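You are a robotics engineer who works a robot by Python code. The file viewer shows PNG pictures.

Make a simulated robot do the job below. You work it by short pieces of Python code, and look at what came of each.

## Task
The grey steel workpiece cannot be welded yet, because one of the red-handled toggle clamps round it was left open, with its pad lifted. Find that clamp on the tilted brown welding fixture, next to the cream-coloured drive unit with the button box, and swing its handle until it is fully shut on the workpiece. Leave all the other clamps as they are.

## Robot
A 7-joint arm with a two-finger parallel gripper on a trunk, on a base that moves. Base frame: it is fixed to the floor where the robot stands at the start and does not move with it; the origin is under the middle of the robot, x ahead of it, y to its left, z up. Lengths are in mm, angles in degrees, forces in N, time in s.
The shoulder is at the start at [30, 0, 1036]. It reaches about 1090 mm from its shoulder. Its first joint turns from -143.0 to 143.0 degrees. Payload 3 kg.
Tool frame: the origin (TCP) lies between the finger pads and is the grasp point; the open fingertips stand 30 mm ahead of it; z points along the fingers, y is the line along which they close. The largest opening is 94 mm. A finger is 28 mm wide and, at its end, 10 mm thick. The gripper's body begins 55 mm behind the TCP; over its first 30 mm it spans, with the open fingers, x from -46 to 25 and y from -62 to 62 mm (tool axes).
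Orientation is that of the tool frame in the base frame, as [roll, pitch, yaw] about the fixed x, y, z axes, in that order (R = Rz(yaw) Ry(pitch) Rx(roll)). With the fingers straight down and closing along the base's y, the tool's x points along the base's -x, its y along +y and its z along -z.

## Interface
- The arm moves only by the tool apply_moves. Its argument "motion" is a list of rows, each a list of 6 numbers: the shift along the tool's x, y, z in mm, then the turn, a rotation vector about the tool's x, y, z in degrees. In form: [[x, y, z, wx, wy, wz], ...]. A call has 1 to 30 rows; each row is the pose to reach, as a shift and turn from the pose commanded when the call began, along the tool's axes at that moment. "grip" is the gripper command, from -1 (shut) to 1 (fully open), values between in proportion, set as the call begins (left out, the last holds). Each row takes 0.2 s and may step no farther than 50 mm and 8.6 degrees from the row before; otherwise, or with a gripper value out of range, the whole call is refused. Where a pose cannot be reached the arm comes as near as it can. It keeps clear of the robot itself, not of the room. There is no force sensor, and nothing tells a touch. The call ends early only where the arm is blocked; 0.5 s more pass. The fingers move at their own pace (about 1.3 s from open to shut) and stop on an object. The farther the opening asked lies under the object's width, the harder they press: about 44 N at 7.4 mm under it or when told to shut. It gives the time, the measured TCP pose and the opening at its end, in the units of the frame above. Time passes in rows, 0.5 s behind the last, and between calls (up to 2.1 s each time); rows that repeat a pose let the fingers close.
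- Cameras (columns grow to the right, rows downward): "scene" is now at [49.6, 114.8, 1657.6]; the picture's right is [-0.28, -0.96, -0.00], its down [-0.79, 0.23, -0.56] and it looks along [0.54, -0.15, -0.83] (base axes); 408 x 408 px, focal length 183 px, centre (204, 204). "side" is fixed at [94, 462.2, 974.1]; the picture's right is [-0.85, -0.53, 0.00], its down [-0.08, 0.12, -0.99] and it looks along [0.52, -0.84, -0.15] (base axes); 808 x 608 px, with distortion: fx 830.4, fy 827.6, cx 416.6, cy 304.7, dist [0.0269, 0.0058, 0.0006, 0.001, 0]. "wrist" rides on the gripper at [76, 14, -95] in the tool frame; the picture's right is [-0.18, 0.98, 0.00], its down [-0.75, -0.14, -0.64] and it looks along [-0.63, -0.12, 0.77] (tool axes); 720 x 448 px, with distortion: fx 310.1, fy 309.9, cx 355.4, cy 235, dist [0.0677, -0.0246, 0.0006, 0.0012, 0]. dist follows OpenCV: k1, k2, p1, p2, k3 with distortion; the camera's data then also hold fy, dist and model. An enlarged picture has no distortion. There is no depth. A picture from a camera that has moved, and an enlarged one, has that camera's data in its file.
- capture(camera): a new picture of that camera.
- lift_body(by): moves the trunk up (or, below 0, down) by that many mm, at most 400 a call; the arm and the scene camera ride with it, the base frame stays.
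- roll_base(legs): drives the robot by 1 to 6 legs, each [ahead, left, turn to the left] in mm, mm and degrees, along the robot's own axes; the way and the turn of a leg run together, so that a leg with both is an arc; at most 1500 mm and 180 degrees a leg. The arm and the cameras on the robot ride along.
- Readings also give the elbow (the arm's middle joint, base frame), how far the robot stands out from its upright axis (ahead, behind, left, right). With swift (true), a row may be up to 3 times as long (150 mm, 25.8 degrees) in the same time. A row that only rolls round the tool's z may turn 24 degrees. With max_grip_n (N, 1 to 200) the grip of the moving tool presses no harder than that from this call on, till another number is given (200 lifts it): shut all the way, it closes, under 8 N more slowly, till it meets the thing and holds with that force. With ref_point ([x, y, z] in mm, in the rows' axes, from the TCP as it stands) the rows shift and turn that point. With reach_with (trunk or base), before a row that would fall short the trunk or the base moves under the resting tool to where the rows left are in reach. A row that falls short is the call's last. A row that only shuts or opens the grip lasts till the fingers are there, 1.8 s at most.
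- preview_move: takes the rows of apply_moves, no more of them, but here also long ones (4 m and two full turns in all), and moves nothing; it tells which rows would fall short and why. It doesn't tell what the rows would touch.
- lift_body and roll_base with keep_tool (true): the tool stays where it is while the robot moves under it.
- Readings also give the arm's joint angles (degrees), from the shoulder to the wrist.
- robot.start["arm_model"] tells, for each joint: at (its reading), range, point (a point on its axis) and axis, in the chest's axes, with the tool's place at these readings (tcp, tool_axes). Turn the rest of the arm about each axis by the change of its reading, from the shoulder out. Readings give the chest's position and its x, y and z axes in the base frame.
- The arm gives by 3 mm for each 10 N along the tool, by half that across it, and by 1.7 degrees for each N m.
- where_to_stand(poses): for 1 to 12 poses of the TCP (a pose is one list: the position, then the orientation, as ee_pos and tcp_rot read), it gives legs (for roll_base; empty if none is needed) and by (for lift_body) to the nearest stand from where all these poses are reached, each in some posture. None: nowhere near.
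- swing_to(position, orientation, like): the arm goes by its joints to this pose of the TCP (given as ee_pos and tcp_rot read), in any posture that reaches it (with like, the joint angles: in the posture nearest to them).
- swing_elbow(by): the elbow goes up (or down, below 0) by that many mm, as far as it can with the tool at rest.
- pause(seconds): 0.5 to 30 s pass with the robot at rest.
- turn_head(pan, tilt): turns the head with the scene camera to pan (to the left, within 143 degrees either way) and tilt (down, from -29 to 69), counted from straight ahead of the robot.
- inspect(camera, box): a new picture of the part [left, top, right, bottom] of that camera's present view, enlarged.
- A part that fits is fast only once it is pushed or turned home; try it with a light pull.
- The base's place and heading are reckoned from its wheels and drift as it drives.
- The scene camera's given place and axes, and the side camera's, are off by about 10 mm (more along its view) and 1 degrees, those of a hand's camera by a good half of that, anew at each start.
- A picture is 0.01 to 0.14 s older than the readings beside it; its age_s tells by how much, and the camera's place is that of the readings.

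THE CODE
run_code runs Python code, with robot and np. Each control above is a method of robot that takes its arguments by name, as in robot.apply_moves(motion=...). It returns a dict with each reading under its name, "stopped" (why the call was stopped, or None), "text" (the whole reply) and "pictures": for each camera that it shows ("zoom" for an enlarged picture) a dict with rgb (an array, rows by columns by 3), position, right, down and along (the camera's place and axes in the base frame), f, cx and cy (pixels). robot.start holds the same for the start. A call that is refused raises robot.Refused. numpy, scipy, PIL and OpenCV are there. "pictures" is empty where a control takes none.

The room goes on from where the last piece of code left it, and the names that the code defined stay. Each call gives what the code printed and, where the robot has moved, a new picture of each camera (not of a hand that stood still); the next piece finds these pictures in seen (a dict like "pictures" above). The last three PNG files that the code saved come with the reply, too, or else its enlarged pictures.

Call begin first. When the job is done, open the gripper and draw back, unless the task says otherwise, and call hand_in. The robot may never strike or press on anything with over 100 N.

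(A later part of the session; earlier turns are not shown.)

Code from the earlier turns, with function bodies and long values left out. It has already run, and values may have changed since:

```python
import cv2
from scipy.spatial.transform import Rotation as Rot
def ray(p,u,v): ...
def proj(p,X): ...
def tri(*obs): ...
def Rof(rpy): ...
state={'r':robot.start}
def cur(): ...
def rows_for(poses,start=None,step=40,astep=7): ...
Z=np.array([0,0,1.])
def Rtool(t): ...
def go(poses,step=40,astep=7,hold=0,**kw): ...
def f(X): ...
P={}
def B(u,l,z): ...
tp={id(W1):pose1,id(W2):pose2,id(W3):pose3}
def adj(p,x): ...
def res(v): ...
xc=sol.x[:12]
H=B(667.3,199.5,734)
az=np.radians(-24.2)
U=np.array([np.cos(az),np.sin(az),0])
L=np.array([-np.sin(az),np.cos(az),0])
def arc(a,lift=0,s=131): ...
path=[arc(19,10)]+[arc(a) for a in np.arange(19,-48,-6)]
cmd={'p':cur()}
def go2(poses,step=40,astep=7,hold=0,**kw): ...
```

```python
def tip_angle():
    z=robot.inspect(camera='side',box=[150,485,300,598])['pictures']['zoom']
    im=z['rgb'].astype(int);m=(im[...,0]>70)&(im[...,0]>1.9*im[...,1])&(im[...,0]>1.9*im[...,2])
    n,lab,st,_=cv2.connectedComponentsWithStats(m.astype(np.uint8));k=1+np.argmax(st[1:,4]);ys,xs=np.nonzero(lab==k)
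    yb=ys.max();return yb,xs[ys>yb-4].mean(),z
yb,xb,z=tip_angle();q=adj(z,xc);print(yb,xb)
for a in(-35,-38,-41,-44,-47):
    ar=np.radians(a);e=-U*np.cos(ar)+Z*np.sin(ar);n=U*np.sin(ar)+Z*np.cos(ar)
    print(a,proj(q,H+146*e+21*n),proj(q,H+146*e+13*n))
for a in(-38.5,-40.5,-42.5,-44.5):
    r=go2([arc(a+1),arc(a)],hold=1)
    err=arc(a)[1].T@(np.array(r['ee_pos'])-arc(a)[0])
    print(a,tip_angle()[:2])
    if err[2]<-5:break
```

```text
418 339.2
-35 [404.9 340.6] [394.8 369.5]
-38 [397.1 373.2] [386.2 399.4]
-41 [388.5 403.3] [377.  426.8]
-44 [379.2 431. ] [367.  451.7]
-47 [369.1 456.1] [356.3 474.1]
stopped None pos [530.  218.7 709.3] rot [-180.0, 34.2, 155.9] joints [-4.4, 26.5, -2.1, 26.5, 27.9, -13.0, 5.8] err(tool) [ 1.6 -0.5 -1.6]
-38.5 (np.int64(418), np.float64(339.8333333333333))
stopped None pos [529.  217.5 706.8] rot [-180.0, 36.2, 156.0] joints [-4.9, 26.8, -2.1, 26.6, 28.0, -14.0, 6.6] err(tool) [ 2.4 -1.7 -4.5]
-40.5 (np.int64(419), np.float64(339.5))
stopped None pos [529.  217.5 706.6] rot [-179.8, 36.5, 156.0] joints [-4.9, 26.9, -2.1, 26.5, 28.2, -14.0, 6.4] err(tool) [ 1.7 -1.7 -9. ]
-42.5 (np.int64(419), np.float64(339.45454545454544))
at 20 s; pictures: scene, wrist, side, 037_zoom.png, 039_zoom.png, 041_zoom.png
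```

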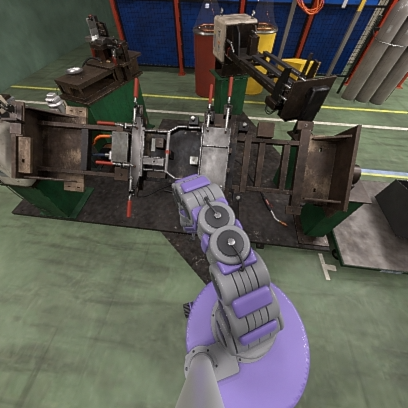

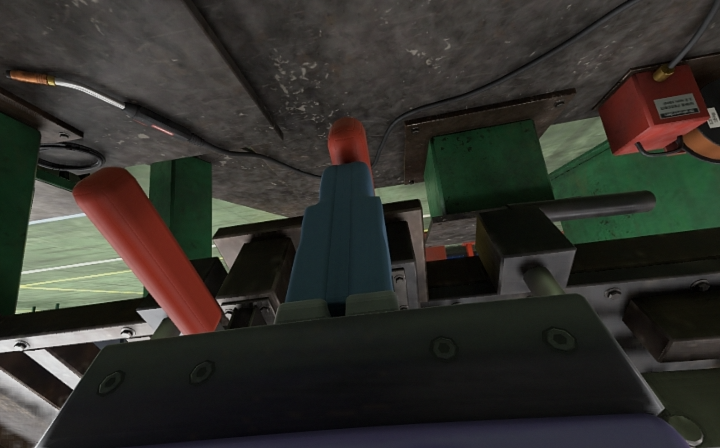

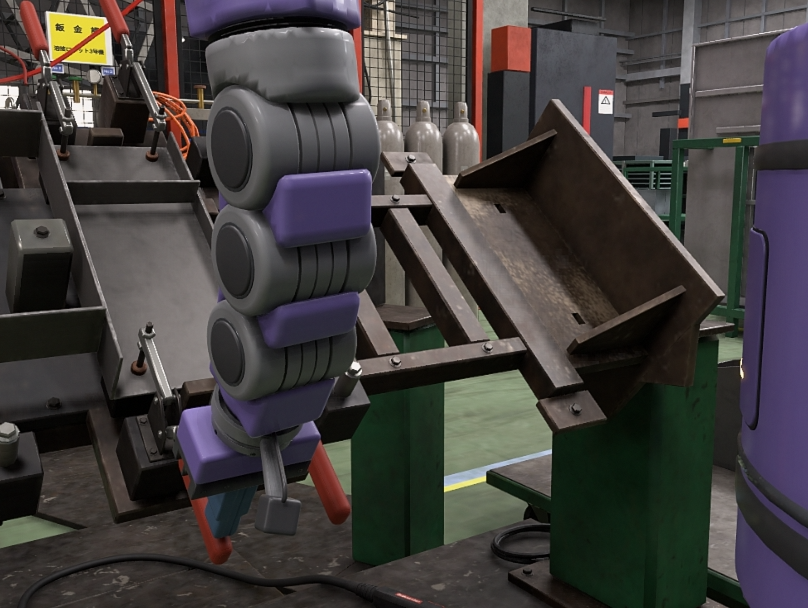

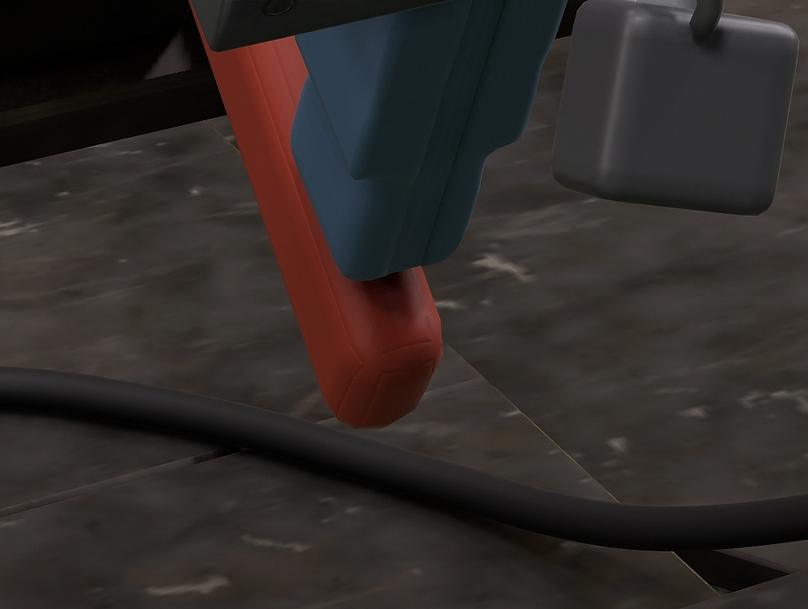

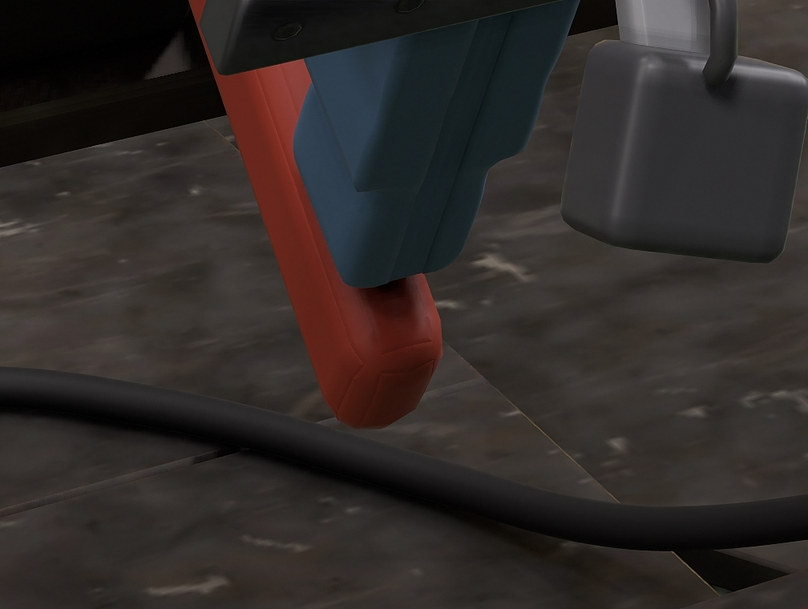

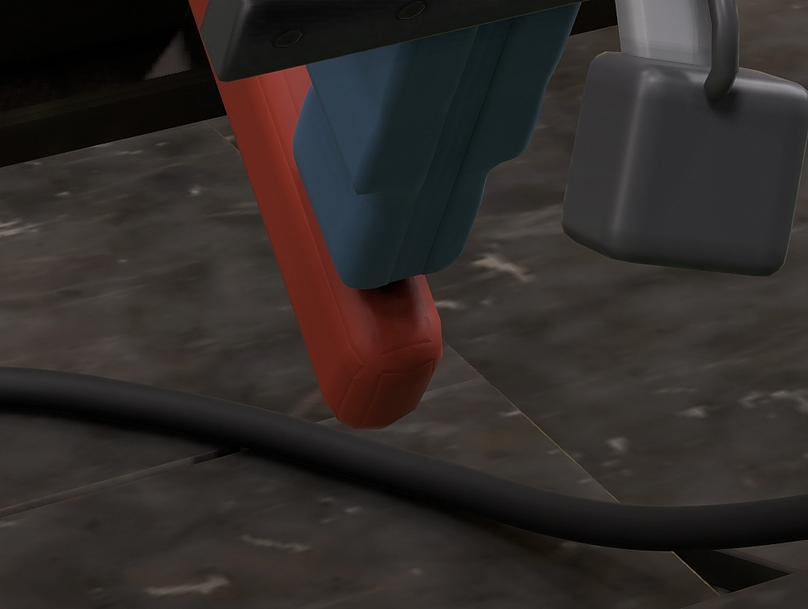

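```python
p,R=cmd['p']
r=go2([(p-15*R[:,2],R)],step=5)
r=go2([(p-80*R[:,2],R),(f0:=p-80*R[:,2]+Z*110,Rtool(15))],step=25,hold=1)
print(tip_angle()[:2])
S4=robot.inspect(camera='side',box=[70,290,430,570])['pictures']['zoom']
```

```text
stopped None pos [526.5 219.1 713.4] rot [-179.8, 35.8, 155.8] joints [-5.3, 26.4, -2.0, 27.1, 27.8, -14.0, 7.2] err(tool) [-0.2 -0.1 -1. ]
stopped None pos [487.7 218.9 874.9] rot [-179.9, 14.7, 155.8] joints [0.8, 16.4, -7.9, 28.8, 30.2, 1.0, 6.7] err(tool) [ 0.9 -0.3 -0.1]
(np.int64(419), np.float64(339.22222222222223))
at 23 s; pictures: scene, wrist, side, 045_zoom.png, 046_zoom.png
```

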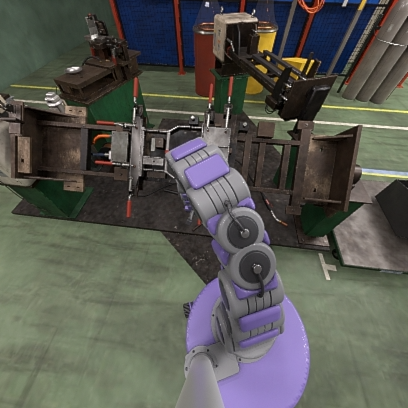

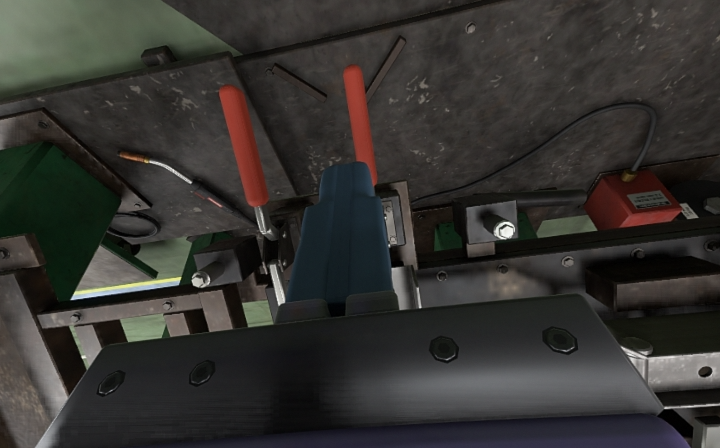

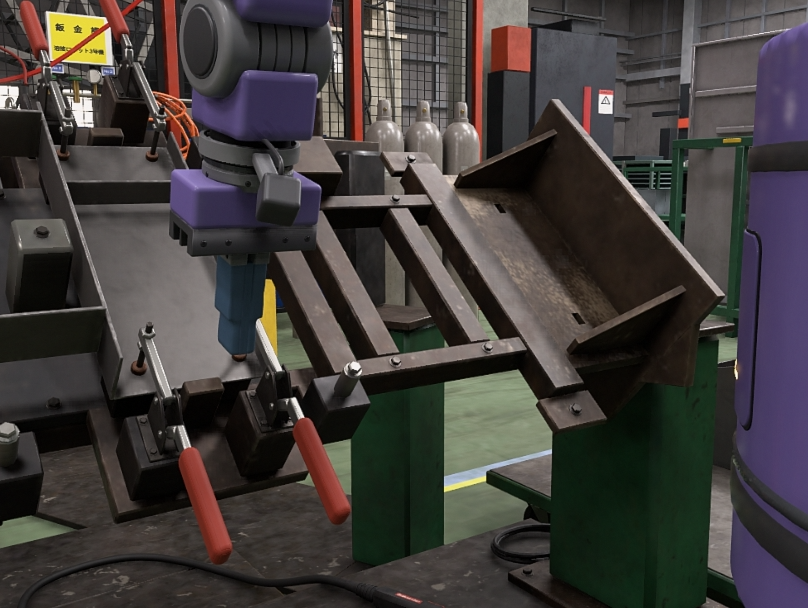

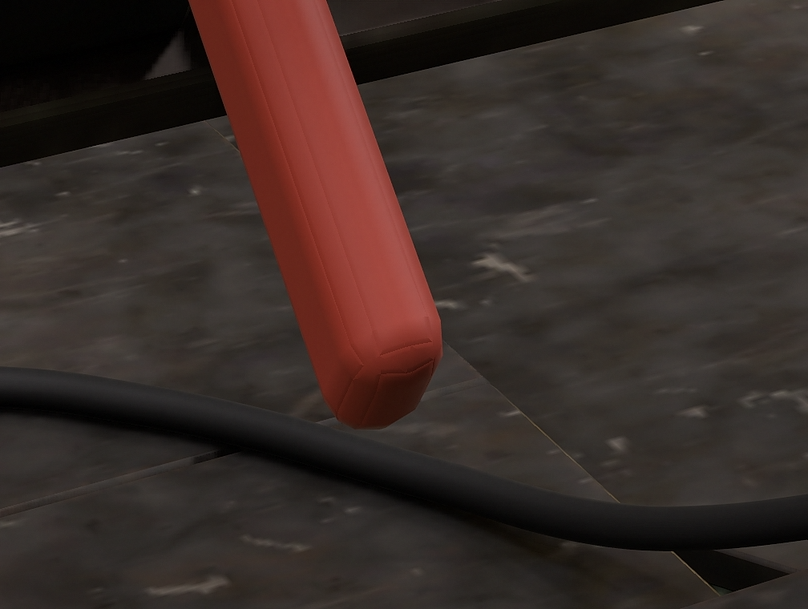

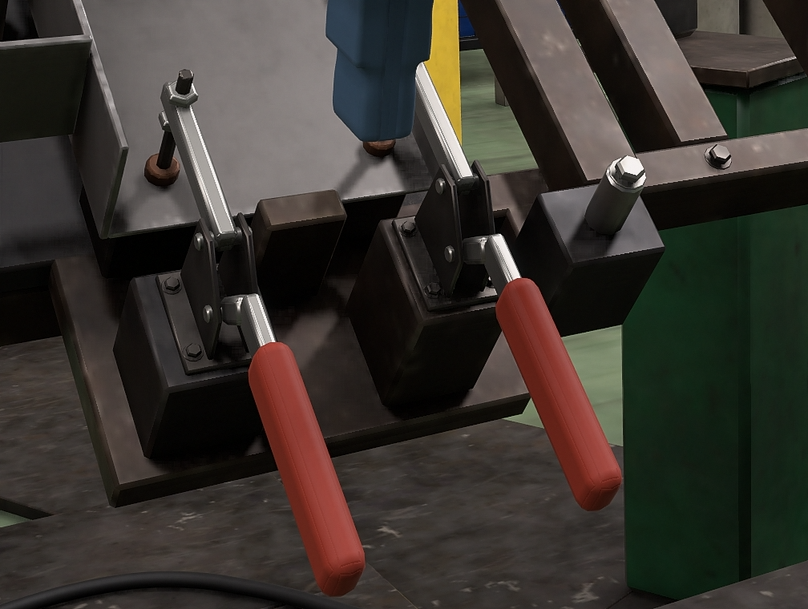

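```python
R5=Rot.from_euler('z',-75,degrees=True).as_matrix()@Rtool(0)
poses=[(B(530,290,900),Rot.from_euler('z',-40,degrees=True).as_matrix()@Rtool(0)),(B(550,300,870),R5)]
print(robot.preview_move(motion=rows_for(poses,start=cmd['p']))['text'])
r=go2(poses,step=25,hold=2,grip=1)
W5=robot.inspect(camera='wrist',box=[240,130,480,320])['pictures']['zoom'];tp[id(W5)]=cur()
S5=robot.inspect(camera='side',box=[70,290,430,570])['pictures']['zoom']
```

```text
every row is in reach
stopped None pos [549.4 300.1 870.8] rot [-179.8, 0.1, 80.6] joints [20.0, 21.7, -20.7, 15.3, 21.4, 16.7, 103.9] err(tool) [ 0.2 -0.6 -0.8]
at 27 s; pictures: scene, wrist, side, 050_zoom.png, 051_zoom.png
```

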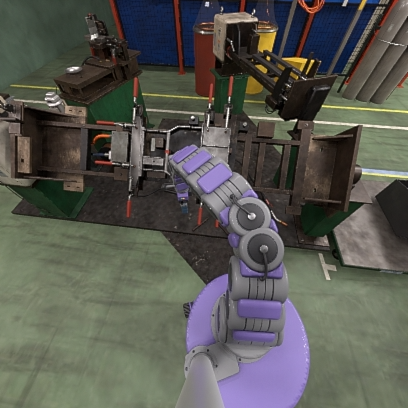

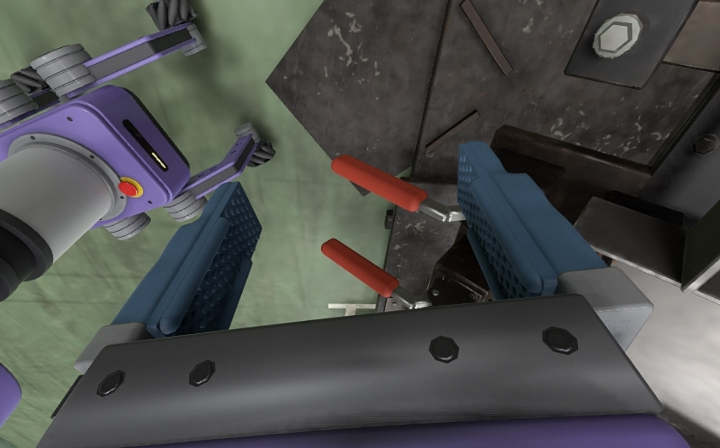

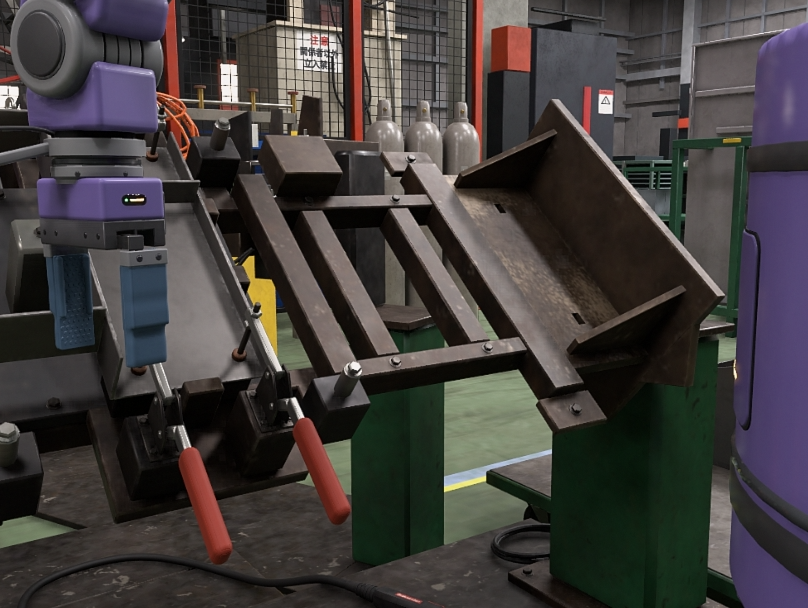

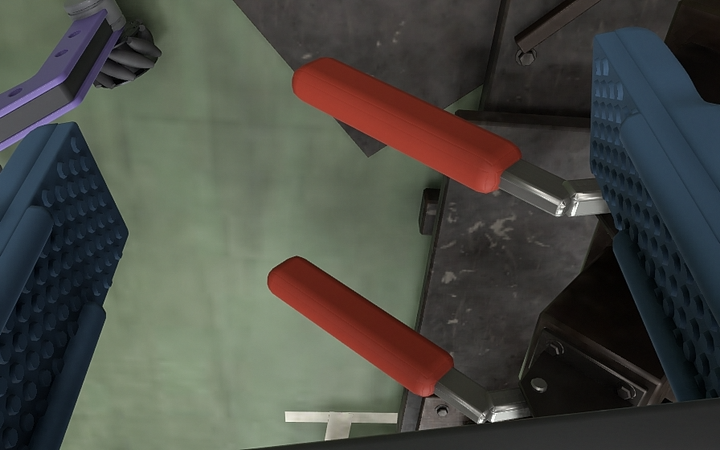

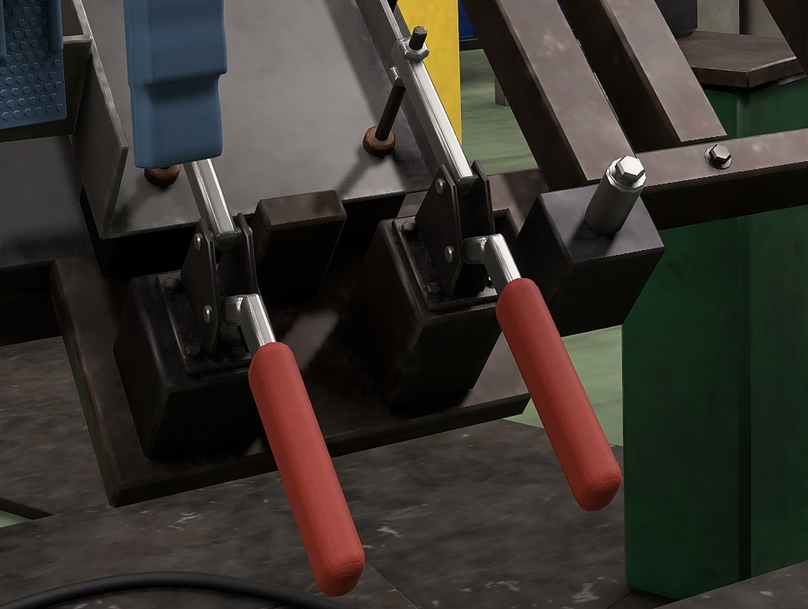

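```python
def planes(z):
    im=z['rgb'].astype(int);m=(im[...,0]>55)&(im[...,0]>1.7*im[...,1])&(im[...,0]>1.7*im[...,2])
    m=cv2.morphologyEx(m.astype(np.uint8),cv2.MORPH_CLOSE,np.ones((5,5)))
    n,lab,st,_=cv2.connectedComponentsWithStats(m);ks=1+np.argsort(-st[1:,4])[:2];q=adj(z,xc);out=[]
    for k in ks:
        ys,xs=np.nonzero(lab==k);Pp=np.c_[xs,ys].astype(float);c=Pp.mean(0);d=np.linalg.svd(Pp-c,full_matrices=False)[2]
        s=(Pp-c)@d[0];w=(Pp-c)@d[1];lo,hi=s.min(),s.max();ss=np.arange(lo+.22*(hi-lo),hi-.22*(hi-lo),2)
        mid=[(w[abs(s-t)<1.5].max()+w[abs(s-t)<1.5].min())/2 for t in ss];k1,k0=np.polyfit(ss,mid,1)
        e=[c+t*d[0]+(k1*t+k0)*d[1] for t in(ss[0],ss[-1])];nn=np.cross(ray(q,*e[0])[1],ray(q,*e[1])[1]);nn/=np.linalg.norm(nn)
        v=np.cross(nn,L);v*=np.sign(v@U);out.append(nn);print(c,'slope',np.degrees(np.arctan2(v[2],v@U)))
    return out
A=planes(W5);Bq=planes(S5)
for a,b in zip(A,Bq):
    v=np.cross(a,b);v*=np.sign(v@U);print('slope %.2f az %.2f'%(np.degrees(np.arctan2(v[2],v@U)),np.degrees(np.arctan2(v@L,v@U))))
```

```text
[406.6 123.2] slope 40.713807506279956
[360.8 325.6] slope 41.00984299529338
[305.1 466.5] slope 40.313849505650495
[556.8 392.1] slope 40.86457467680587
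slope 41.18 az 0.44
slope 41.12 az 0.19
at 27 s; pictures: none, as the robot has not moved
```

```python
r=go2([(B(490,290,970),Rot.from_euler('z',-40,degrees=True).as_matrix()@Rtool(0)),(np.array([430,-120,990.]),Rtool(0)),(np.array([354,-371,985.]),Rof([180,0,180]))],step=35,hold=1)
robot.pause(seconds=3)
print(tip_angle()[:2])
a=robot.inspect(camera='scene',box=[90,65,250,235])
a=robot.inspect(camera='side',box=[90,290,290,440])
```

```text
stopped None pos [ 475.4 -192.4  986.3] rot [-180.0, -0.3, 179.8] joints [44.9, 12.7, 5.2, 25.6, -13.0, 13.3, -41.0] err(tool) [-0.7  0.6 -1.3]
(np.int64(418), np.float64(339.1818181818182))
at 35 s; pictures: scene, wrist, side, 055_zoom.png, 056_zoom.png, 057_zoom.png
```

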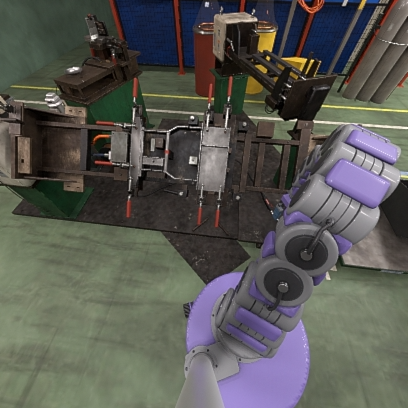

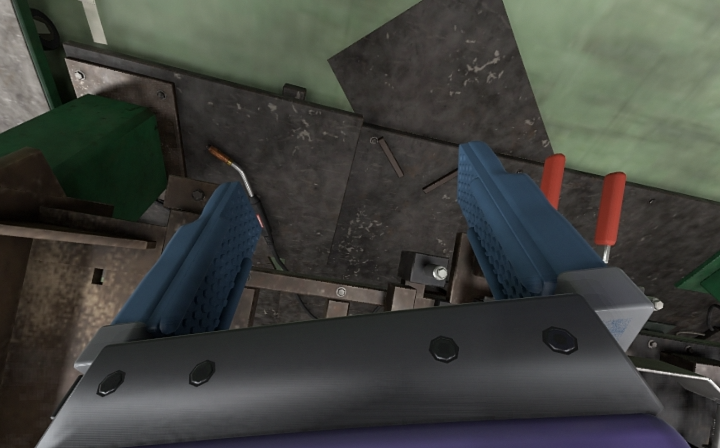

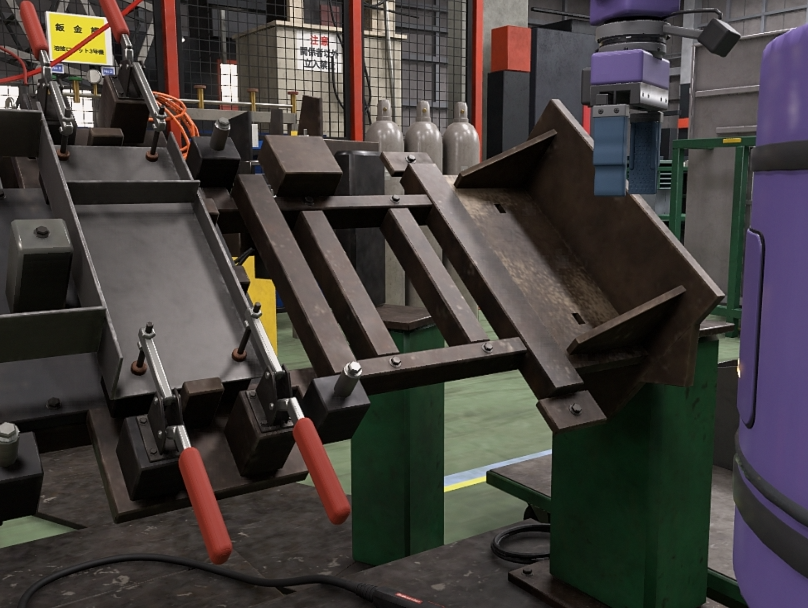

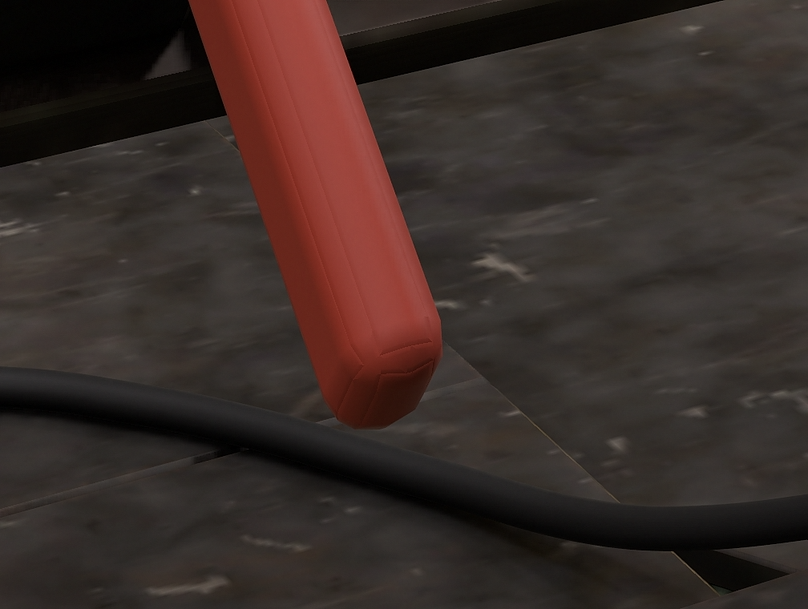

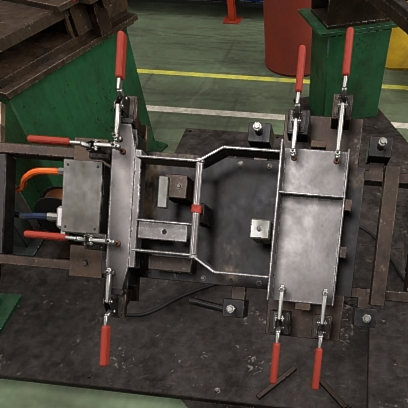

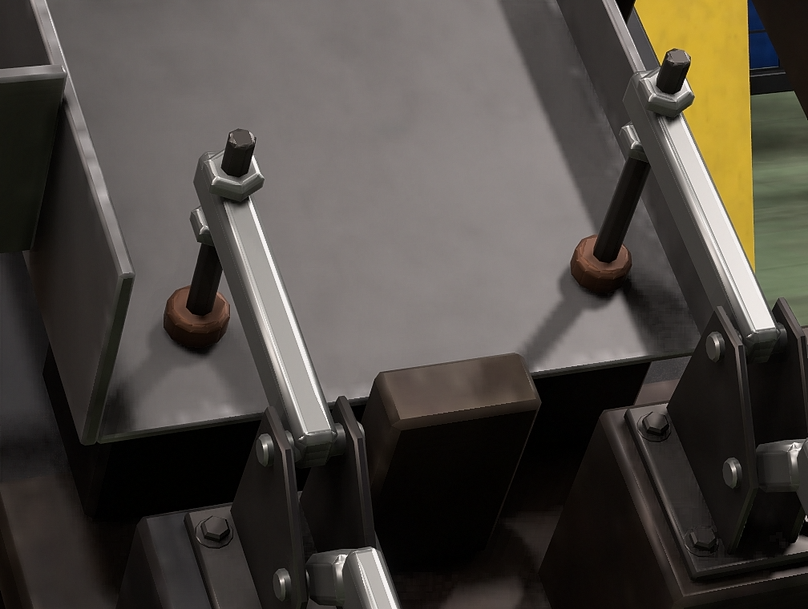

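Request:
hand_in()

```text
Handed in.
```

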